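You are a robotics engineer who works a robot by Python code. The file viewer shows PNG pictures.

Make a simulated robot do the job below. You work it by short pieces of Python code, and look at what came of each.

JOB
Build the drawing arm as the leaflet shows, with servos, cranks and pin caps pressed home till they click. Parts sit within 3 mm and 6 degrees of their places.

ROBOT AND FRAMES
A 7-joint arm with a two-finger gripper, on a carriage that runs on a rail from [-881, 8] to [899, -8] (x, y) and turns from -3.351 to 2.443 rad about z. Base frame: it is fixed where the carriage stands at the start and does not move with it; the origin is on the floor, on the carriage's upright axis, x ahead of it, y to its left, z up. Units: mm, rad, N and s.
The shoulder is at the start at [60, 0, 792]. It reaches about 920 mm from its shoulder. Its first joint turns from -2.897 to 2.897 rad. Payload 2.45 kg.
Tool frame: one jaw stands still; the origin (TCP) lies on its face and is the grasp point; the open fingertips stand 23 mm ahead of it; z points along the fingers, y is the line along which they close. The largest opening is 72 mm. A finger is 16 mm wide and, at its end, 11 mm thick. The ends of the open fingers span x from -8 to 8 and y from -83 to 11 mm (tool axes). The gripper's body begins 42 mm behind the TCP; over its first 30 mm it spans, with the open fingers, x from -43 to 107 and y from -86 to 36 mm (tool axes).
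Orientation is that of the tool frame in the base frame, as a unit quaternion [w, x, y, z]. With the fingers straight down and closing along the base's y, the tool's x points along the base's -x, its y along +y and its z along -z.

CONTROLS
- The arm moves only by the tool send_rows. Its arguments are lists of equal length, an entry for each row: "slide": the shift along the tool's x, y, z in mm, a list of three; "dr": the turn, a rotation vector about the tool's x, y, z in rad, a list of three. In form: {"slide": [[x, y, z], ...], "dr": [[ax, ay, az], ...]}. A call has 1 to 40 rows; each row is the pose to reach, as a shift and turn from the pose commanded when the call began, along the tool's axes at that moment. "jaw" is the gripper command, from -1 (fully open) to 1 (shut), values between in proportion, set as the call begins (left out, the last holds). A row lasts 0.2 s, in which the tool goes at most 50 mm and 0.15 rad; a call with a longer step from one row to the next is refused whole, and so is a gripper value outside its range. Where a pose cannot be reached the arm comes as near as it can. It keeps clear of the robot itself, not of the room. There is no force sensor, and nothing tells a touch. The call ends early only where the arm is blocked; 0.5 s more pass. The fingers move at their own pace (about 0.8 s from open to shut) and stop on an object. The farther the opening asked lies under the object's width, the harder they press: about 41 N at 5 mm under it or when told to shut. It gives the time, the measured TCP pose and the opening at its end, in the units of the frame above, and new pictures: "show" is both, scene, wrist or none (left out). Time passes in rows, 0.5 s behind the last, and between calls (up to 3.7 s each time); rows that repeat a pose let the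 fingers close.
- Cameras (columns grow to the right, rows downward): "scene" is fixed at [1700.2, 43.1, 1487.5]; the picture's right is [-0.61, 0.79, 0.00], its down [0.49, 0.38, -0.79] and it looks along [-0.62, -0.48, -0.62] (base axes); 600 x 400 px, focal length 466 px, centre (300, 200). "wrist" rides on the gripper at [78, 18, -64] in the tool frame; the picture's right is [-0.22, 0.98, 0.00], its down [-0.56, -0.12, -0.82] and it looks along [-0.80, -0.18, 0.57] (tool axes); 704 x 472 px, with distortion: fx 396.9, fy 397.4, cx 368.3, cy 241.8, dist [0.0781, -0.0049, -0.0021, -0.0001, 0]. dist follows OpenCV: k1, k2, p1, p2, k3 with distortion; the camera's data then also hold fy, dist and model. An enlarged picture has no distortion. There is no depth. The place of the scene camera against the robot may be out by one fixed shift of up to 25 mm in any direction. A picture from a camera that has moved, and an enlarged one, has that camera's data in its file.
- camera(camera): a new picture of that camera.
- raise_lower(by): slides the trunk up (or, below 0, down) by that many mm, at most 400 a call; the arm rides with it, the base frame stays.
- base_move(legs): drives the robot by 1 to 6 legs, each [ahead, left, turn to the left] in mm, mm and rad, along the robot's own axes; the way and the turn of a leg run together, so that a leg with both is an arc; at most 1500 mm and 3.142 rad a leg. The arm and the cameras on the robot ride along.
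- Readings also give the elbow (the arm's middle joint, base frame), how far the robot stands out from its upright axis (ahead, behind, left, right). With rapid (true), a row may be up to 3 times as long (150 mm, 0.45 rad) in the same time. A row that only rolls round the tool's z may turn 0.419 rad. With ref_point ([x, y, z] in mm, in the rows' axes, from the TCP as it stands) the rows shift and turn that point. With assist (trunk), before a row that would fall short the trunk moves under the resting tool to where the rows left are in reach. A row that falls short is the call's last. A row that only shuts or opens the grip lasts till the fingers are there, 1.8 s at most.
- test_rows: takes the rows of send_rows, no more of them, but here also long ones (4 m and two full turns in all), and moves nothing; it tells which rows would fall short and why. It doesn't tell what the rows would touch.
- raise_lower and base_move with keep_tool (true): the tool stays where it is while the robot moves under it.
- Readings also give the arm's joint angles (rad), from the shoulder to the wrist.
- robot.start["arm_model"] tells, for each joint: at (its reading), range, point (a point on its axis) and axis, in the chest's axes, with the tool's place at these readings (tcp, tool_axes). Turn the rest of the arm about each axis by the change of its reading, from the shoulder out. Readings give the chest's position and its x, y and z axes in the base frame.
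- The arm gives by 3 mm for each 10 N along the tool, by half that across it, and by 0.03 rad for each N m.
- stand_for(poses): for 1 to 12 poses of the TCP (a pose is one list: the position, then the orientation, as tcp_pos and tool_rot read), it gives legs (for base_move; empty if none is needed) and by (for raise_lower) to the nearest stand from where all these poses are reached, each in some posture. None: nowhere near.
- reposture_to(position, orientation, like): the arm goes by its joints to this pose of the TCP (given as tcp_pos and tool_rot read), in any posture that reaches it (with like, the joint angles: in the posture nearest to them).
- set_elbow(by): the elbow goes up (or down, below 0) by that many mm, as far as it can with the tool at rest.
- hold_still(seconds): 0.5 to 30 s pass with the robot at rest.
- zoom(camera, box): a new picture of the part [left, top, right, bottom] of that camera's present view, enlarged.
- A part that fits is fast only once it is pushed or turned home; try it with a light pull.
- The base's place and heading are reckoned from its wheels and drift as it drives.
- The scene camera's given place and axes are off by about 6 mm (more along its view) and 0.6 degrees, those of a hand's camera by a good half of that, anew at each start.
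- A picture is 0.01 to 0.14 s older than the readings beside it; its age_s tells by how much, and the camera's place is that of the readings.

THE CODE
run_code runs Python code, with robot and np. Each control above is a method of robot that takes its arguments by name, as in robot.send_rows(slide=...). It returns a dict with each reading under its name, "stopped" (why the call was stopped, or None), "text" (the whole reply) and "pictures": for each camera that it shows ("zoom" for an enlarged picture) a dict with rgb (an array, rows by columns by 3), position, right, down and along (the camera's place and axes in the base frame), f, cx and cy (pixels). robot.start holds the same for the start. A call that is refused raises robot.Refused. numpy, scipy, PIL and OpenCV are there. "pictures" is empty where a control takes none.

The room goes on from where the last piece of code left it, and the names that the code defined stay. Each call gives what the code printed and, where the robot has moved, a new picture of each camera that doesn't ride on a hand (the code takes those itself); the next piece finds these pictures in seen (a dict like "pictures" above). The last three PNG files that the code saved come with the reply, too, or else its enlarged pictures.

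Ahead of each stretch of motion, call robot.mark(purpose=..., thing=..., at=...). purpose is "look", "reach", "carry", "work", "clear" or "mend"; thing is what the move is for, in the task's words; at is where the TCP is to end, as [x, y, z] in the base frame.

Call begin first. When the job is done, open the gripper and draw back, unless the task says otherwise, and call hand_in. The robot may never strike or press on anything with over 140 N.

Request:
begin()

```text
The code runs in /workdir/runs/start0.
clock: 0.0
tcp_pos: [369.3, -160.3, 1003.1]
tool_rot: [0.001, 0.0, 1.0, 0.001]
gripper_width: 72.0
joint angles: [0.257, -0.038, -0.215, 1.766, -0.524, 1.695, -0.984]
elbow: [78.9, -13.8, 1196.9]
trunk travel left (down, up): [-275.0, 315.0]
robot x, y, heading: [0.7, -1.0, -0.002]
stands out: [1110.0, 1092.0, 218.0, 247.0]
chest position: [1.2, -0.9, 792.6]
chest axes: [[1.0, 0.0, 0.0], [0.0, 1.0, 0.0], [0.0, 0.0, 1.0]]
at 0 s; pictures: scene
```

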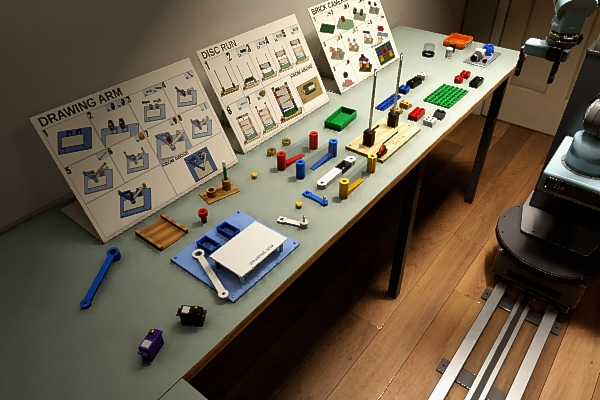

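```python
import json
from PIL import Image
print({k:(v if k not in('pictures',) else None) for k,v in robot.start.items()})
p=robot.start['pictures']['scene']
print({k:v for k,v in p.items() if k!='rgb'})
def Z(cam,box,name=None):
    r=robot.zoom(camera=cam,box=box)
    p=r['pictures']['zoom']
    if name: Image.fromarray(p['rgb']).save(name)
    return p
z1=Z('scene',[25,55,240,245],'z1.png')
print({k:v for k,v in z1.items() if k!='rgb'}, z1['rgb'].shape)
z2=Z('scene',[70,150,330,375],'z2.png')
```

```text
{'stopped': None, 'text': 'clock: 0.0\ntcp_pos: [369.3, -160.3, 1003.1]\ntool_rot: [0.001, 0.0, 1.0, 0.001]\ngripper_width: 72.0\njoint angles: [0.257, -0.038, -0.215, 1.766, -0.524, 1.695, -0.984]\nelbow: [78.9, -13.8, 1196.9]\ntrunk travel left (down, up): [-275.0, 315.0]\nrobot x, y, heading: [0.7, -1.0, -0.002]\nstands out: [1110.0, 1092.0, 218.0, 247.0]\nchest position: [1.2, -0.9, 792.6]\nchest axes: [[1.0, 0.0, 0.0], [0.0, 1.0, 0.0], [0.0, 0.0, 1.0]]', 'clock': 0.0, 'tcp_pos': [369.3, -160.3, 1003.1], 'tool_rot': [0.001, 0.0, 1.0, 0.001], 'gripper_width': 72.0, 'joint angles': [0.257, -0.038, -0.215, 1.766, -0.524, 1.695, -0.984], 'elbow': [78.9, -13.8, 1196.9], 'trunk travel left (down, up)': [-275.0, 315.0], 'robot x, y, heading': [0.7, -1.0, -0.002], 'stands out': [1110.0, 1092.0, 218.0, 247.0], 'chest position': [1.2, -0.9, 792.6], 'chest axes': [[1.0, 0.0, 0.0], [0.0, 1.0, 0.0], [0.0, 0.0, 1.0]], 'pictures': None, 'arm_model': {'at': [0.25656, -0.03892, -0.21433, 1.7668, -0.52377, 1.69489, -0.98471], 'range': [[-2.86234, 2.86234], [-1.46608, 2.05949], [-2.56563, 2.56563], [0.03491, 2.56563], [-2.86234, 2.86234], [-2.86234, 2.86234], [-3.00197, 3.00197]], 'point': [[60.0, 0.0, -168.4], [60.0, 0.0, 0.0], [55.4, 1.2, 121.7], [78.8, -13.3, 407.0], [175.4, -62.7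, 428.5], [369.5, -161.1, 393.9], [369.5, -161.1, 323.9]], 'axis': [[0.0, 0.0, -1.0], [0.2538, 0.9673, 0.0], [-0.0377, 0.0099, 0.9992], [0.4535, 0.8912, 0.0083], [0.8807, -0.4468, -0.1572], [0.7215, 0.4789, -0.5001], [0.0002, 0.0, -1.0]], 'slides': [False, False, False, False, False, False, False], 'tcp': [369.5, -161.2, 212.3], 'tool_axes': [[-1.0, 0.0, -0.0002], [0.0, 1.0, 0.0], [0.0002, 0.0, -1.0]]}}
{'position': array([1700.2,   43.1, 1487.5]), 'right': array([-0.6084,  0.7937,  0.    ]), 'down': array([ 0.4893,  0.3751, -0.7874]), 'along': array([-0.6249, -0.479 , -0.6165]), 'f': 466.3, 'cx': 300.0, 'cy': 200.0, 'age_s': 0.087}
{'position': array([1700.2,   43.1, 1487.5]), 'right': array([-0.6084,  0.7937,  0.    ]), 'down': array([ 0.4893,  0.3751, -0.7874]), 'along': array([-0.6249, -0.479 , -0.6165]), 'f': 981.8, 'cx': 631.6, 'cy': 305.3, 'age_s': 0.087} (400, 600, 3)
at 0 s; pictures: z1.png, z2.png
```

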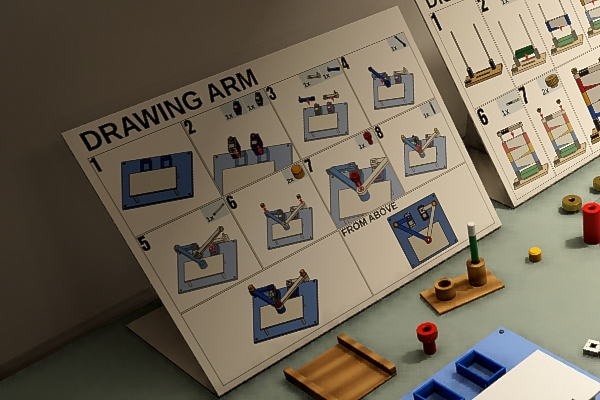

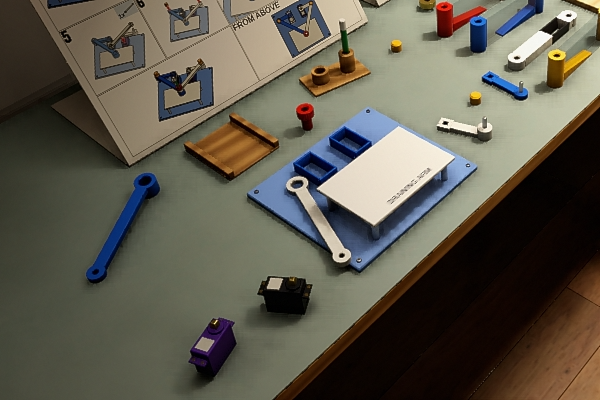

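```python
a=Z('scene',[40,95,140,162],'z1.png')
b=Z('scene',[105,65,205,132],'z2.png')
c=Z('scene',[60,135,160,202],'z3.png')
```

```text
at 0 s; pictures: z1.png, z2.png, z3.png
```

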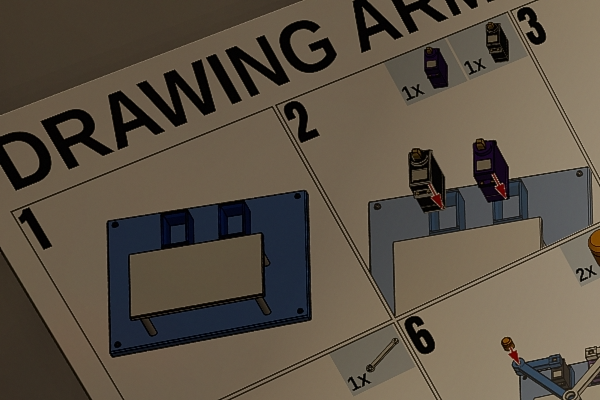

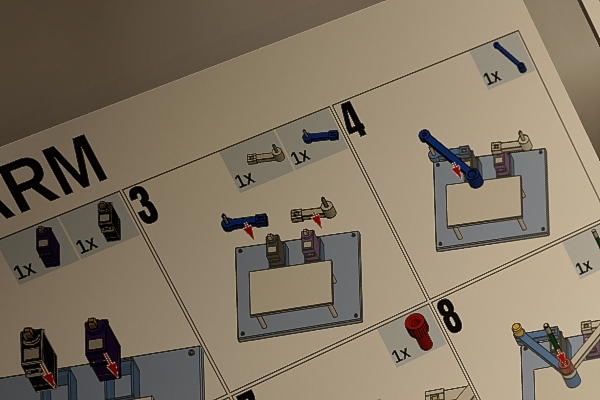

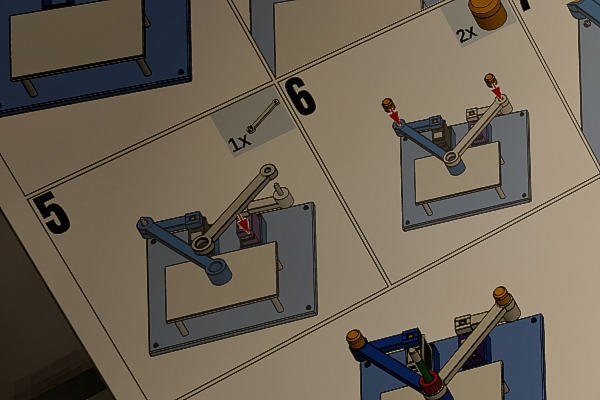

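```python
a=Z('scene',[125,105,225,172],'z1.png')
b=Z('scene',[150,130,250,197],'z2.png')
c=Z('scene',[90,165,190,232],'z3.png')
```

```text
at 0 s; pictures: z1.png, z2.png, z3.png
```

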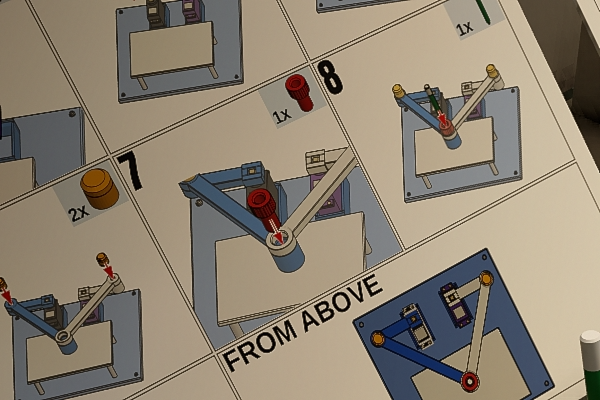

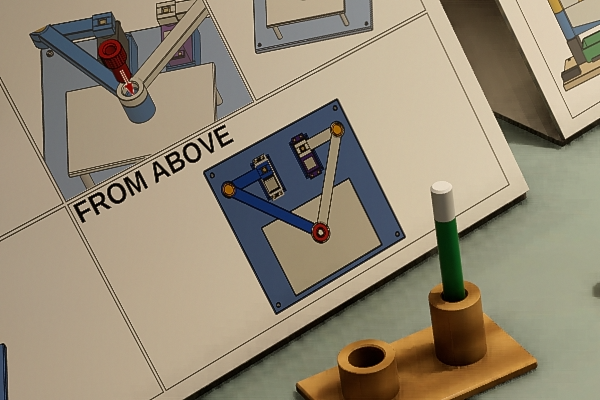

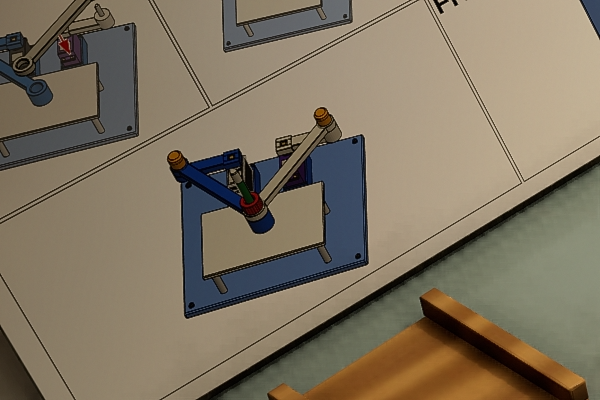

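```python
a=Z('scene',[130,295,230,362],'z1.png')
b=Z('scene',[165,205,310,302],'z2.png')
c=Z('scene',[245,170,345,237],'z3.png')
```

```text
at 0 s; pictures: z1.png, z2.png, z3.png
```

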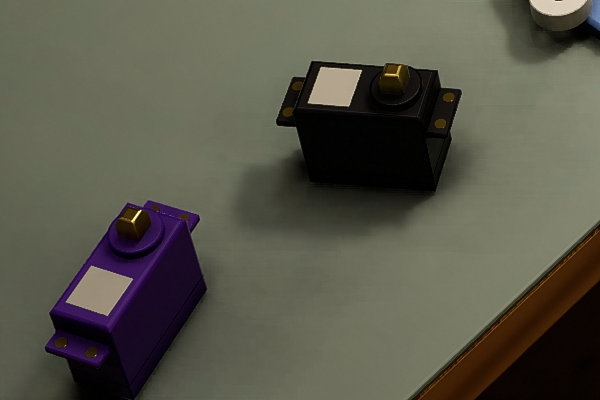

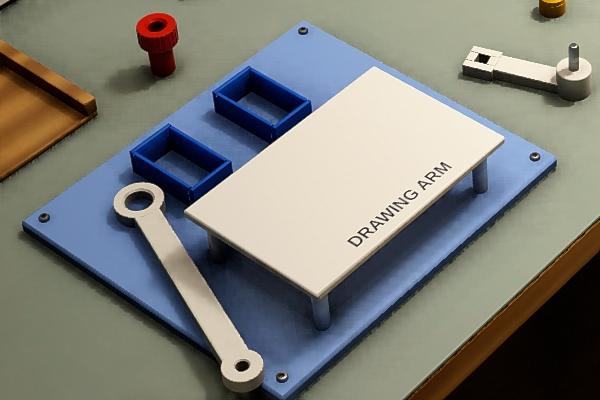

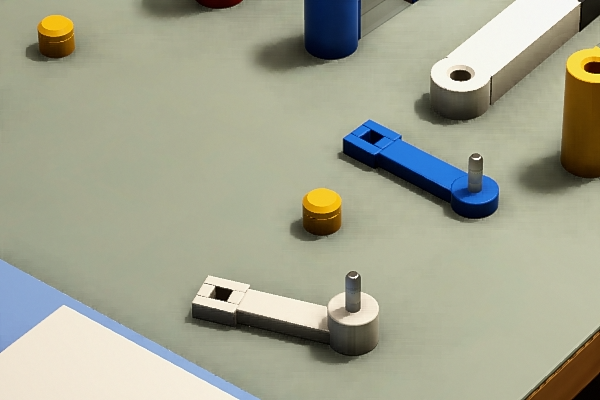

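```python
a=Z('scene',[55,240,155,312],'z1.png')
b=Z('scene',[125,195,225,262],'z2.png')
c=Z('scene',[185,150,285,217],'z3.png')
```

```text
at 0 s; pictures: z1.png, z2.png, z3.png
```

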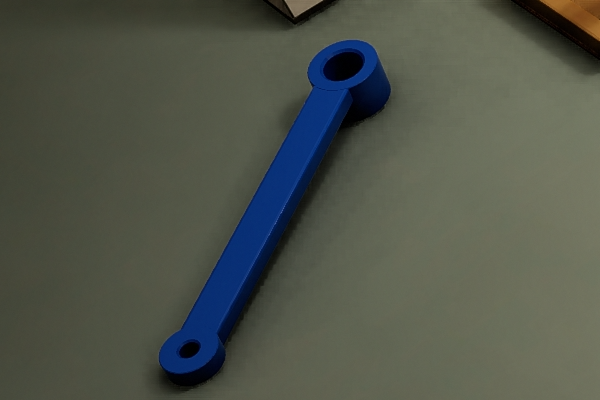

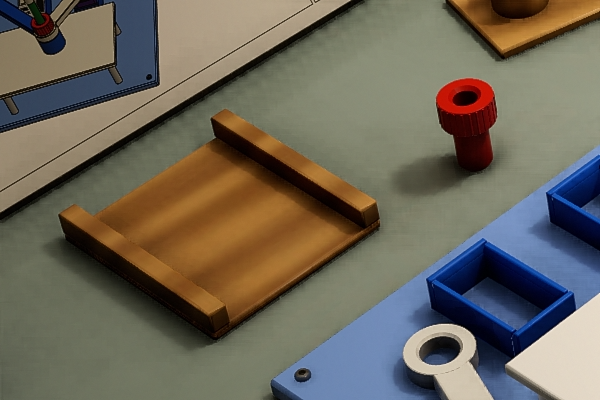

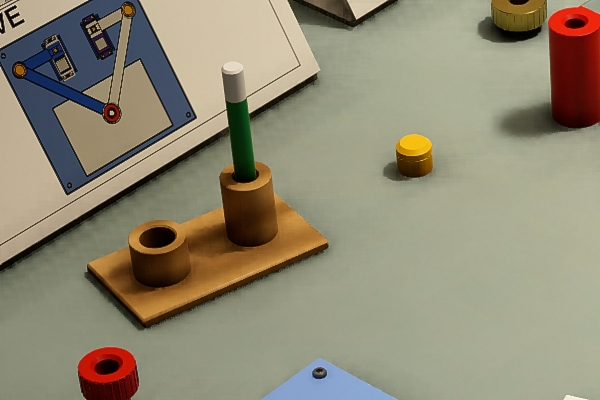

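```python
r=robot.camera(camera='wrist')
w0=r['pictures']['wrist']
print({k:v for k,v in w0.items() if k!='rgb'})
Image.fromarray(w0['rgb']).save('w.png')
```

```text
{'position': array([ 291.2, -142.6, 1068.8]), 'right': array([ 0.2176,  0.976 , -0.0011]), 'down': array([ 0.5585, -0.1236,  0.8203]), 'along': array([ 0.8005, -0.1791, -0.572 ]), 'f': 396.9, 'cx': 368.3, 'cy': 241.8, 'fy': 397.4, 'dist': array([ 0.0781, -0.0049, -0.0021, -0.0001,  0.    ]), 'model': 'radial', 'age_s': 0.108}
at 0 s; pictures: w.png
```

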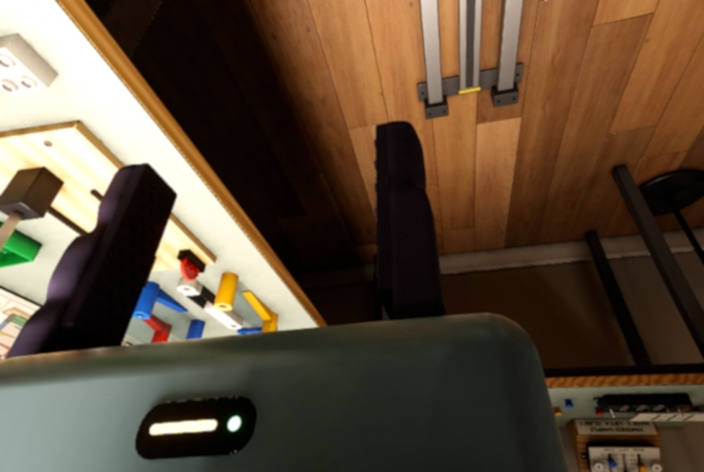

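```python
import cv2
from scipy.spatial.transform import Rotation as Rot
def ray(p,u,v):
    if 'dist' in p and p.get('dist') is not None:
        K=np.array([[p['f'],0,p['cx']],[0,p.get('fy',p['f']),p['cy']],[0,0,1]])
        xy=cv2.undistortPoints(np.array([[[u,v]]],float),K,np.array(p['dist'],float))[0,0]
    else:
        xy=np.array([(u-p['cx'])/p['f'],(v-p['cy'])/p.get('fy',p['f'])])
    d=np.array(p['along'])+xy[0]*np.array(p['right'])+xy[1]*np.array(p['down'])
    return np.array(p['position'],float),d/np.linalg.norm(d)
def onz(p,u,v,z):
    o,d=ray(p,u,v); return o+d*(z-o[2])/d[2]
def proj(p,X):
    X=np.atleast_2d(X)-np.array(p['position'])
    c=np.stack([X@p['right'],X@p['down'],X@p['along']],1)
    x=c[:,0]/c[:,2];y=c[:,1]/c[:,2]
    if 'dist' in p and p.get('dist') is not None:
        k1,k2,p1,p2,k3=p['dist'];r2=x*x+y*y
        s=1+k1*r2+k2*r2**2+k3*r2**3
        x,y=x*s+2*p1*x*y+p2*(r2+2*x*x),y*s+p1*(r2+2*y*y)+2*p2*x*y
    return np.stack([p['f']*x+p['cx'],p.get('fy',p['f'])*y+p['cy']],1).squeeze()
def tri(obs):
    A=np.zeros((3,3));b=np.zeros(3);R=[]
    for p,u,v in obs:
        o,d=ray(p,u,v);M=np.eye(3)-np.outer(d,d);A+=M;b+=M@o;R.append((o,M))
    X=np.linalg.solve(A,b)
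    return X.round(1),[round(float(np.linalg.norm(M@(X-o))),1) for o,M in R]
np.set_printoptions(suppress=True,precision=2,linewidth=150)
sa=Z('scene',[300,100,450,200],'z1.png')
wa=Z('wrist',[0,100,352,336],'z2.png')
print({k:v for k,v in wa.items() if k!='rgb'},wa['rgb'].shape)
```

```text
{'position': array([ 291.2, -142.6, 1068.8]), 'right': array([ 0.22,  0.98, -0.  ]), 'down': array([ 0.56, -0.12,  0.82]), 'along': array([ 0.8 , -0.18, -0.57]), 'f': 804.3, 'cx': 707.3, 'cy': 283.5, 'age_s': 0.108} (474, 704, 3)
at 0 s; pictures: z1.png, z2.png
```

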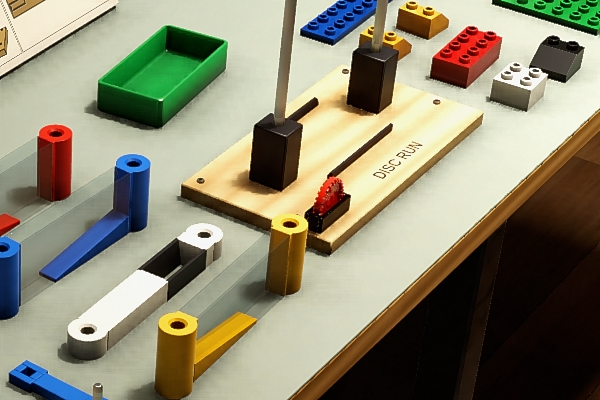

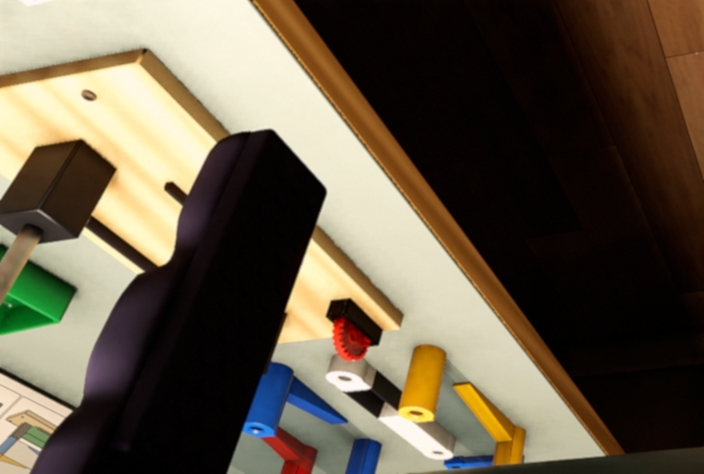

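```python
for n,s,w in [('screw',(437,101),(89,96)),('yellow hole',(289,224),(416,413)),('white hole',(204,234),(344,378)),('white hole2',(87,331),(436,452)),('blue hole',(132,163),(255,430)),('corner top',(483,112),(143,62)),('corner bot',(483,123),(147,49)),('corner2 top',(331,243),(400,328)),('corner2 bot',(331,254),(403,315))]:
    print(n,tri([(sa,*s),(wa,*w)]))
sc=robot.start['pictures']['scene']
for z in (740,750,760):
  print(z,[onz(sc,*uv,z).round() for uv in [(233,302),(299,243),(239,210),(170,260),(150,350),(192,320),(85,305),(115,255),(204,222),(228,190),(254,177),(299,206),(295,222),(315,199)]])
```

```text
screw (array([ 477.6, -471. ,  783.4]), [5.7, 5.7])
yellow hole (array([ 747.7, -448.3,  817.6]), [6.4, 6.4])
white hole (array([ 746. , -513.3,  783.3]), [6.4, 6.4])
white hole2 (array([ 886.9, -513.8,  781.9]), [7.4, 7.4])
blue hole (array([ 745.9, -575.2,  818.3]), [6.5, 6.5])
corner top (array([ 468.4, -435.9,  780.5]), [4.8, 4.8])
corner bot (array([ 467.6, -435.6,  771.8]), [6.1, 6.1])
corner2 top (array([ 697.4, -440.5,  779.4]), [6.5, 6.5])
corner2 bot (array([ 696.3, -440. ,  769.8]), [6.5, 6.5])
740 [array([1292., -441.,  740.]), array([1073., -441.,  740.]), array([1069., -635.,  740.]), array([1292., -636.,  740.]), array([1467., -484.,  740.]), array([1373., -474.,  740.]), array([1480., -673.,  740.]), array([1357., -747.,  740.]), array([1155., -671.,  740.]), array([1025., -717.,  740.]), array([ 938., -702.,  740.]), array([ 964., -525.,  740.]), array([1019., -494.,  740.]), array([ 915., -509.,  740.])]
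750 [array([1298., -435.,  750.]), array([1081., -434.,  750.]), array([1077., -626.,  750.]), array([1297., -627.,  750.]), array([1470., -477.,  750.]), array([1378., -467.,  750.]), array([1483., -663.,  750.]), array([1361., -736.,  750.]), array([1163., -662.,  750.]), array([1034., -707.,  750.]), array([ 948., -692.,  750.]), array([ 974., -517.,  750.]), array([1029., -487.,  750.]), array([ 926., -502.,  750.])]
760 [array([1303., -428.,  760.]), array([1089., -428.,  760.]), array([1086., -617.,  760.]), array([1303., -618.,  760.]), array([1473., -470.,  760.]), array([1382., -460.,  760.]), array([1486., -654.,  760.]), array([1366., -726.,  760.]), array([1170., -652.,  760.]), array([1043., -697.,  760.]), array([ 958., -682.,  760.]), array([ 984., -509.,  760.]), array([1038., -480.,  760.]), array([ 936., -494.,  760.])]
at 0 s; pictures: none, as the robot has not moved
```

```python
from scipy.optimize import least_squares
# leaflet corners from the first zoom
cor=[(62,132),(399,6),(500,228),(218,397)]
def res(x):
    O=np.array([x[0],x[1],770.]);a=np.array([np.cos(x[2]),np.sin(x[2]),0]);n=np.array([-a[1],a[0],0])
    up=np.cos(x[3])*np.array([0,0,1.])+np.sin(x[3])*n
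    P=np.array([O+up*x[5],O+up*x[5]+a*x[4],O+a*x[4],O])
    return (proj(z1,P)-np.array(cor)).ravel()
s=least_squares(res,[1350,-780,np.pi,0.3,400,300]);print(s.x,s.fun)
x=s.x;LO=np.array([x[0],x[1],770.]);La=np.array([np.cos(x[2]),np.sin(x[2]),0]);n=np.array([-La[1],La[0],0]);Lup=np.cos(x[3])*np.array([0,0,1.])+np.sin(x[3])*n;LW,LH=x[4],x[5]
def leaf(u0,u1,v0,v1,name,W=1100):
    u=np.linspace(u0*LW,u1*LW,W);H=int(W*(v1-v0)*LH/((u1-u0)*LW));v=np.linspace((1-v0)*LH,(1-v1)*LH,H)
    U,V=np.meshgrid(u,v);P=LO+U.reshape(-1,1)*La+V.reshape(-1,1)*Lup
    q=proj(sc,P);c=(q.max(0)+q.min(0))/2;w=max(np.ptp(q[:,0]),1.5*np.ptp(q[:,1]))+2
    box=[int(max(0,c[0]-w/2)),int(c[1]-w/3),int(c[0]+w/2+1),int(c[1]+w/3+1)]
    z=Z('scene',box);q=proj(z,P).reshape(H,W,2).astype(np.float32)
    im=cv2.remap(z['rgb'],q[...,0]-.5,q[...,1]-.5,cv2.INTER_CUBIC).astype(float)
    im=np.clip(im/np.percentile(im.reshape(-1,3),80,axis=0),0,1)**0.7*255
    Image.fromarray(im.astype(np.uint8)).save(name)
leaf(0,1,0,1,'z1.png')
leaf(0.6,0.9,0.66,0.98,'z2.png',900)
leaf(0.1,0.42,0.66,0.98,'z3.png',900)
```

```text
[1364.74 -766.12    3.11    0.5   417.97  301.52] [ 0.25 -0.06 -0.19 -0.01  0.15 -0.12 -0.22  0.17]
at 0 s; pictures: z1.png, z2.png, z3.png
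```

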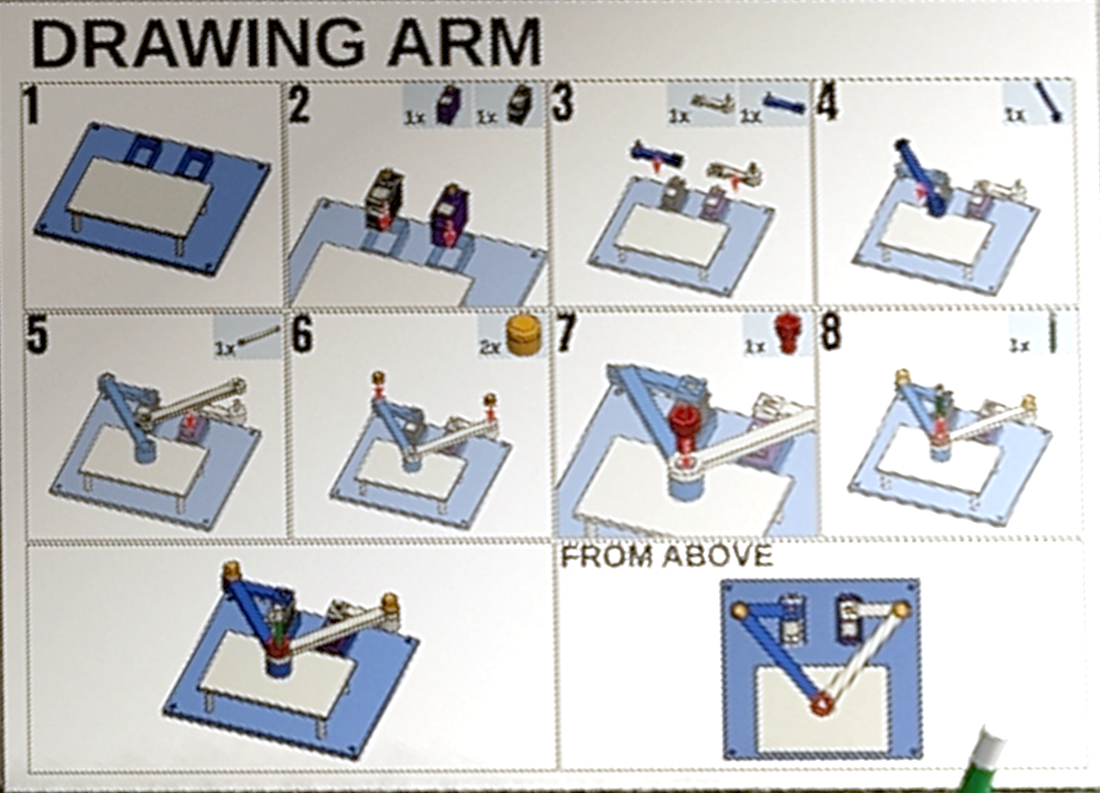

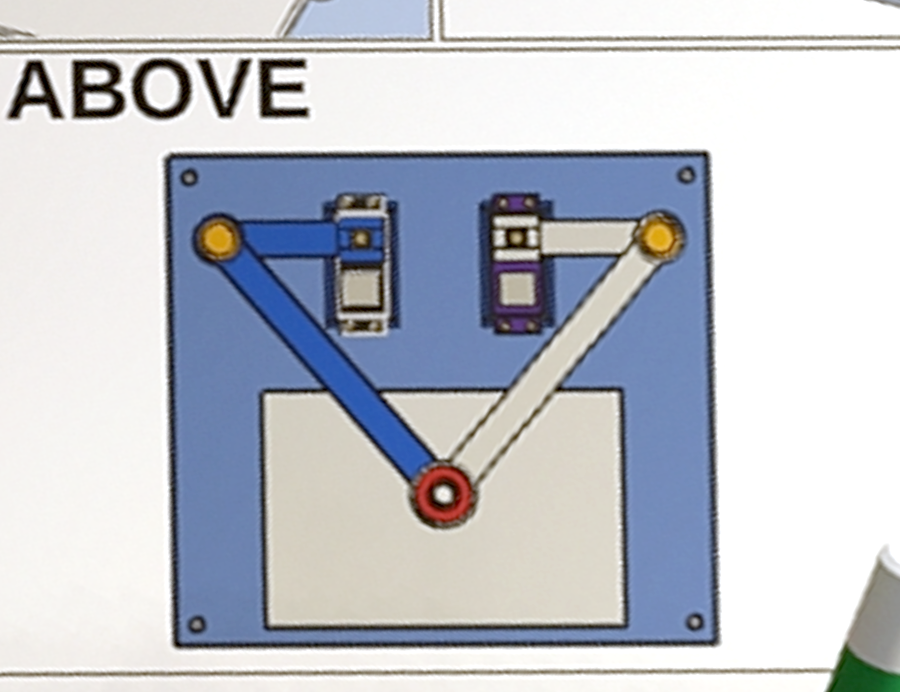

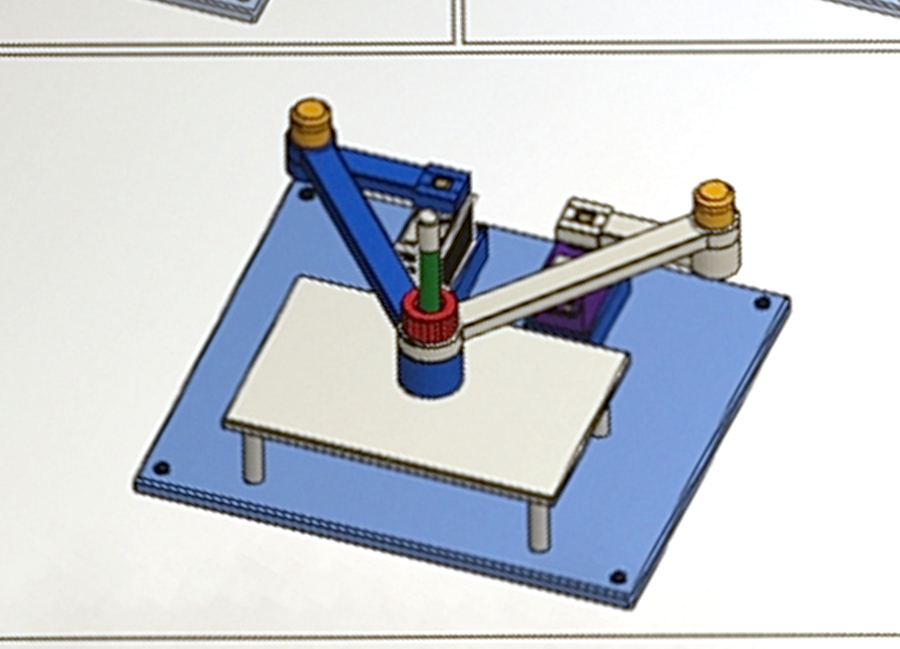

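```python
leaf(0.25,0.5,0.09,0.4,'z1.png',900)
leaf(0.5,0.76,0.09,0.4,'z2.png',900)
g=Z('scene',[500,20,600,100],'z3.png')
print(proj(g,[[369.3,-160.3+5.5,1003.1-23],[369.3,-160.3-77.5,1003.1-23]]))
def Rdown(yaw):
    # yaw = heading of tool x in base
    x=np.array([np.cos(yaw),np.sin(yaw),0]);z=np.array([0,0,-1.]);return np.stack([x,np.cross(z,x),z],1)
def quat(R):
    q=Rot.from_matrix(R).as_quat();return [float(q[3]),float(q[0]),float(q[1]),float(q[2])]
def Rq(q): return Rot.from_quat([q[1],q[2],q[3],q[0]]).as_matrix()
for n,uv in dict(bl_big=(113,253),bl_small=(87,303),bl_mid=(100,277),purple=(150,338),black=(192,312),pen=(224,162),cap=(254,175)).items():
    P=onz(sc,*uv,{'purple':810,'black':810,'pen':860}.get(n,785))
    try: r=robot.stand_for(poses=[list(P)+quat(Rdown(np.pi))]);print(n,P,r['text'][:200])
    except Exception as e: print(n,P,e)
```

```text
[[327.95 286.8 ]
 [169.68 249.1 ]]
bl_big [1376.51 -707.83  785.  ] legs: None
by: None
bl_small [1487.87 -631.2   785.  ] legs: None
by: None
bl_mid [1433.74 -669.71  785.  ] legs: None
by: None
purple [1473.4  -453.99  810.  ] legs: [[896.4, -7.9, 0.0]]
by: 200.0
black [1392.02 -438.55  810.  ] legs: [[896.4, -7.9, 0.0]]
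by: 200.0
pen [1057.61 -682.78  860.  ] legs: [[896.4, -7.9, 0.0], [0.0, 0.0, -0.524]]
by: 200.0
cap [ 977.11 -663.22  785.  ] legs: [[833.5, -7.4, 0.0], [0.0, 0.0, -0.524]]
by: 100.0
at 0 s; pictures: scene, z1.png, z2.png, z3.png
```

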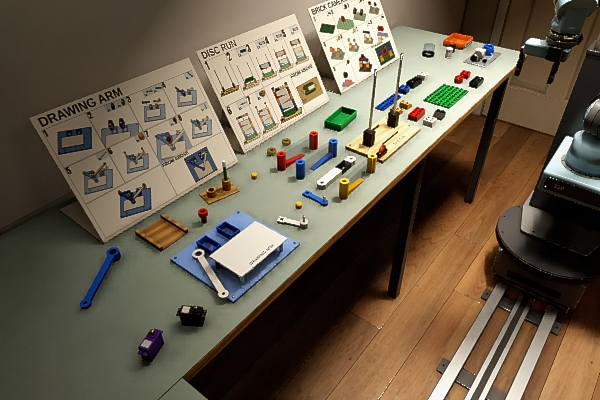

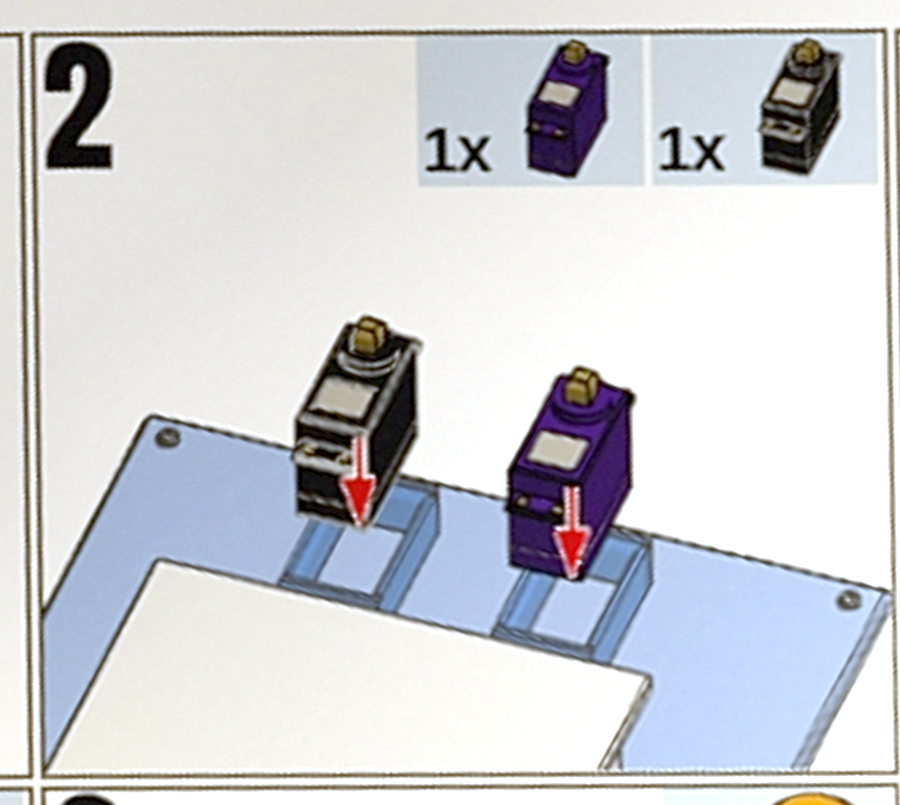

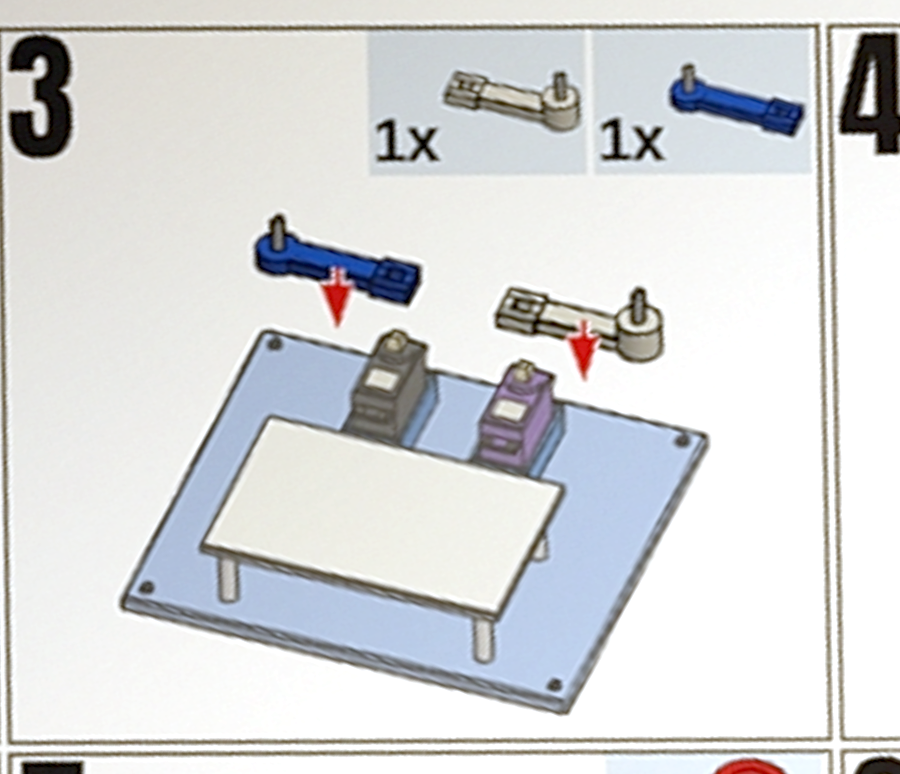

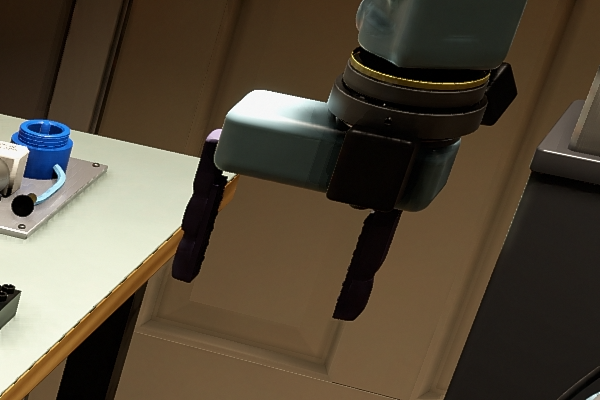

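```python
import pickle,time
AM=robot.start['arm_model']
LOG=[];PICS={}
ST={'r':robot.start}
def upd(r):
    if 'tcp_pos' in r: ST['r']=r
    return r
def pose():
    r=ST['r'];return np.array(r['tcp_pos'],float),Rq(r['tool_rot'])
def yaw_of(R): return np.degrees(np.arctan2(R[1,0],R[0,0]))
def show():
    r=ST['r'];p,R=pose()
    print('t',r['clock'],'tcp',p,'yaw %.1f'%yaw_of(R),'z-axis',(R[:,2]*1000).round(),'w',r['gripper_width'],'q',r['joint angles'],'elbow',r['elbow'],'stopped',r['stopped'])
robot.mark(purpose='reach',thing='black servo',at=[1000,-400,1183])
upd(robot.base_move(legs=[[896,-7.0,0],[0,0,-0.92]]));print(ST['r']['text'])
upd(robot.raise_lower(by=180));print(ST['r']['text'])
def W(key,name=None,box=None):
    r=robot.camera(camera='wrist') if box is None else robot.zoom(camera='wrist',box=box)
    p=r['pictures']['wrist' if box is None else 'zoom'];p['tcp'],p['R']=pose();p['cam']='wrist';p['w']=ST['r']['gripper_width'];PICS[key]=p
    if name: Image.fromarray(p['rgb']).save(name)
    return p
W('o1','w.png');print({k:v for k,v in PICS['o1'].items() if k!='rgb'})
```

```text
clock: 7.2
tcp_pos: [998.0, -397.1, 1004.5]
tool_rot: [0.0, 0.437, 0.9, 0.0]
gripper_width: 72.0
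joint angles: [0.257, -0.038, -0.215, 1.766, -0.524, 1.695, -0.984]
elbow: [933.1, -76.7, 1198.5]
trunk travel left (down, up): [-275.0, 315.0]
robot x, y, heading: [894.4, -6.7, -0.902]
stands out: [434.0, 1339.0, 242.0, 1626.0]
chest position: [895.7, -8.5, 792.7]
chest axes: [[0.6189, -0.7855, 0.0], [0.7855, 0.6189, 0.0], [0.0, 0.0, 1.0]]
clock: 10.0
tcp_pos: [997.2, -398.0, 1185.3]
tool_rot: [0.0, 0.437, 0.9, 0.0]
gripper_width: 72.0
joint angles: [0.257, -0.04, -0.215, 1.763, -0.527, 1.7, -0.988]
elbow: [933.4, -74.9, 1377.2]
trunk travel left (down, up): [-455.0, 135.0]
robot x, y, heading: [894.4, -6.7, -0.902]
stands out: [433.0, 1338.0, 242.0, 1627.0]
chest position: [896.4, -8.3, 970.0]
chest axes: [[0.6187, -0.7856, 0.0], [0.7856, 0.6187, 0.0], [0.0, 0.0, 1.0]]
{'position': array([ 962.3, -325. , 1248.4]), 'right': array([ 0.9 ,  0.43, -0.  ]), 'down': array([ 0.25, -0.52,  0.82]), 'along': array([ 0.35, -0.74, -0.58]), 'f': 396.9, 'cx': 368.3, 'cy': 241.8, 'fy': 397.4, 'dist': array([ 0.08, -0.  , -0.  , -0.  ,  0.  ]), 'model': 'radial', 'age_s': 0.112, 'tcp': array([ 997.2, -398. , 1185.3]), 'R': array([[-0.62,  0.79,  0.  ],
       [ 0.79,  0.62,  0.  ],
       [ 0.  ,  0.  , -1.  ]]), 'cam': 'wrist', 'w': 72.0}
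at 10 s; pictures: scene, w.png
```

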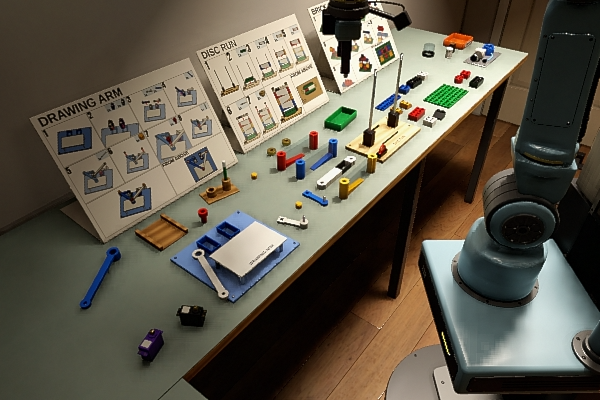

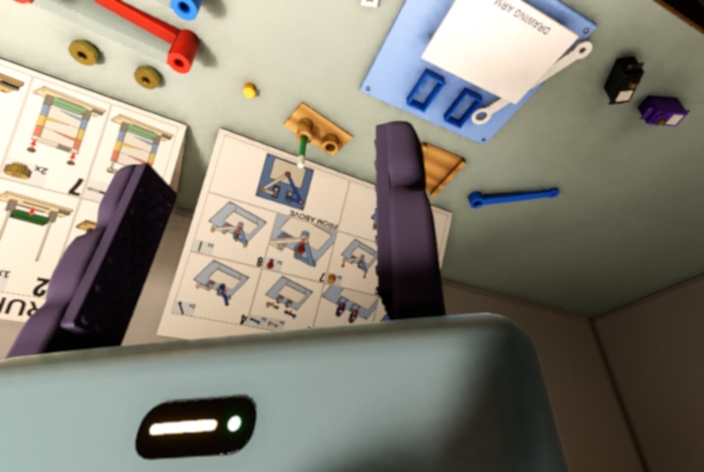

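```python
W('o1a','z1.png',[350,0,610,174])
W('o1b','z2.png',[560,30,704,127])
W('o1c','z3.png',[440,140,590,240])
for k in ['o1','o1a','o1b','o1c']: print({a:v for a,v in PICS[k].items() if a in('position','f','cx','cy','along')})
```

```text
{'position': array([ 962.3, -325. , 1248.4]), 'along': array([ 0.35, -0.74, -0.58]), 'f': 396.9, 'cx': 368.3, 'cy': 241.8}
{'position': array([ 962.3, -325. , 1248.4]), 'along': array([ 0.35, -0.74, -0.58]), 'f': 1104.2, 'cx': 50.6, 'cy': 653.2}
{'position': array([ 962.3, -325. , 1248.4]), 'along': array([ 0.35, -0.74, -0.58]), 'f': 1974.6, 'cx': -899.2, 'cy': 1011.4}
{'position': array([ 962.3, -325. , 1248.4]), 'along': array([ 0.35, -0.74, -0.58]), 'f': 1894.1, 'cx': -335.1, 'cy': 480.7}
at 10 s; pictures: z1.png, z2.png, z3.png
```

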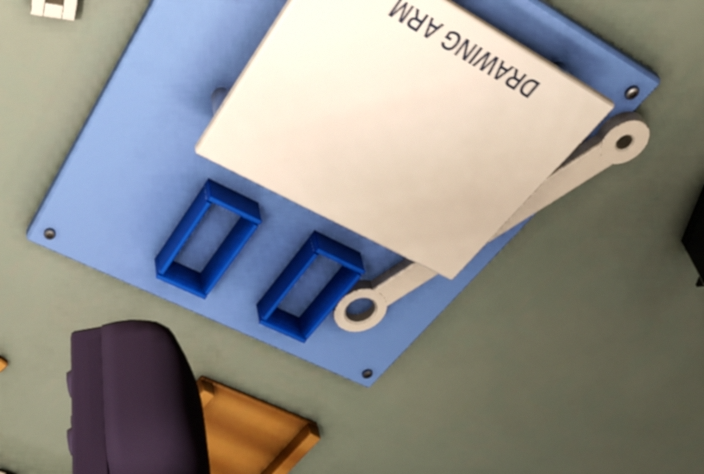

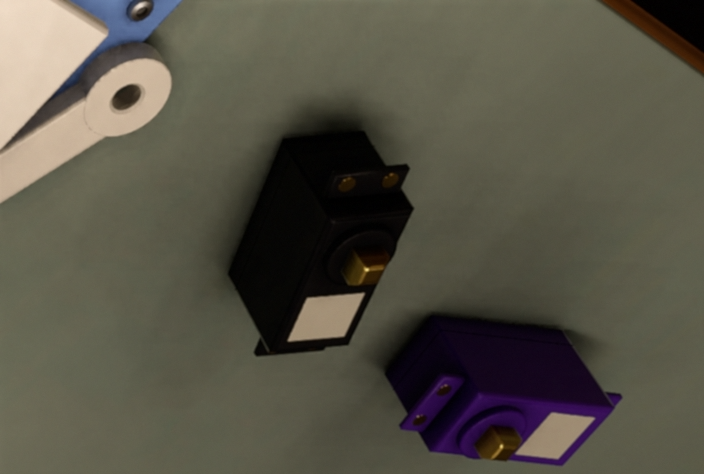

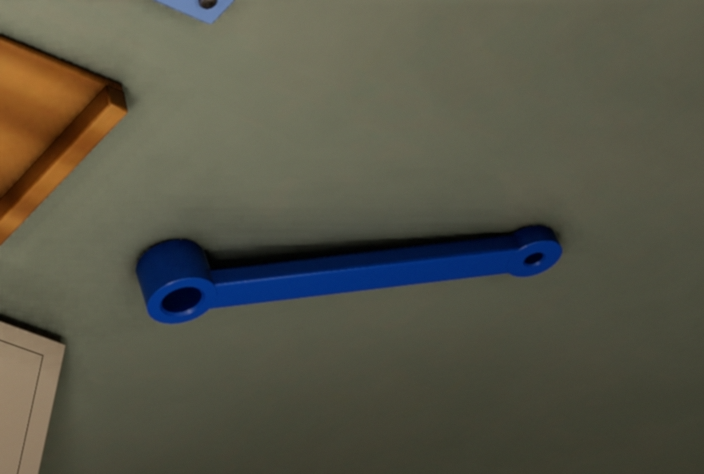

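```python
def S(key,box,name=None):
    p=robot.zoom(camera='scene',box=box)['pictures']['zoom'];p['cam']='scene';p['tcp'],p['R']=pose();PICS[key]=p
    if name: Image.fromarray(p['rgb']).save(name)
    return p
from PIL import ImageDraw
def crop(key,box,name,scale=None,pts=None,lines=None,gamma=1.0,grid=True,size=1000):
    p=PICS[key] if isinstance(key,str) else key
    x0,y0,x1,y1=box
    scale=scale or size/max(x1-x0,y1-y0)
    im=p['rgb'].astype(np.float32)
    if gamma!=1: im=255*(im/255)**gamma
    M=np.array([[scale,0,-(x0)*scale+(scale-1)/2],[0,scale,-(y0)*scale+(scale-1)/2]])
    out=cv2.warpAffine(im,M,(int((x1-x0)*scale),int((y1-y0)*scale)),flags=cv2.INTER_CUBIC)
    I=Image.fromarray(np.clip(out,0,255).astype(np.uint8));d=ImageDraw.Draw(I)
    T=lambda u,v:((u-x0)*scale,(v-y0)*scale)
    if grid:
        st=10 if scale>=4.5 else (20 if scale>=2.4 else 50)
        for u in range(int(np.ceil(x0/st)*st),int(x1),st):
            d.line([T(u,y0),((u-x0)*scale,8)],fill=(255,255,0));d.text(((u-x0)*scale+2,8),str(u),fill=(255,255,0))
            for v in range(int(np.ceil(y0/st)*st),int(y1),st):
                a,b=T(u,v);d.point([(a,b),(a+1,b),(a,b+1),(a-1,b),(a,b-1)],fill=(255,0,255))
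        for v in range(int(np.ceil(y0/st)*st),int(y1),st):
            d.line([T(x0,v),(8,(v-y0)*scale)],fill=(255,255,0));d.text((10,(v-y0)*scale-5),str(v),fill=(255,255,0))
    if pts is not None:
        for u,v in np.atleast_2d(pts):
            a,b=T(u,v);d.line([(a-4,b),(a+4,b)],fill=(0,255,0));d.line([(a,b-4),(a,b+4)],fill=(0,255,0))
    if lines is not None:
        for L in lines: d.line([T(*q) for q in L],fill=(0,255,0))
    if name: I.save(name)
    return I
S('s_serv',[128,298,228,365]);S('s_pl1',[165,205,265,272]);S('s_pl2',[185,240,285,307]);S('s_pl3',[215,200,315,267]);S('s_bl',[55,242,155,312]);S('s_cr',[245,170,345,237]);S('s_pen',[180,155,280,222])
crop('s_pl1',[0,0,600,400],'z1.png',scale=2,gamma=.7)
crop('s_pl2',[0,0,600,400],'z2.png',scale=2,gamma=.7)
crop('s_serv',[0,0,600,400],'z3.png',scale=2,gamma=.6)
```

```text
at 10 s; pictures: z1.png, z2.png, z3.png
```

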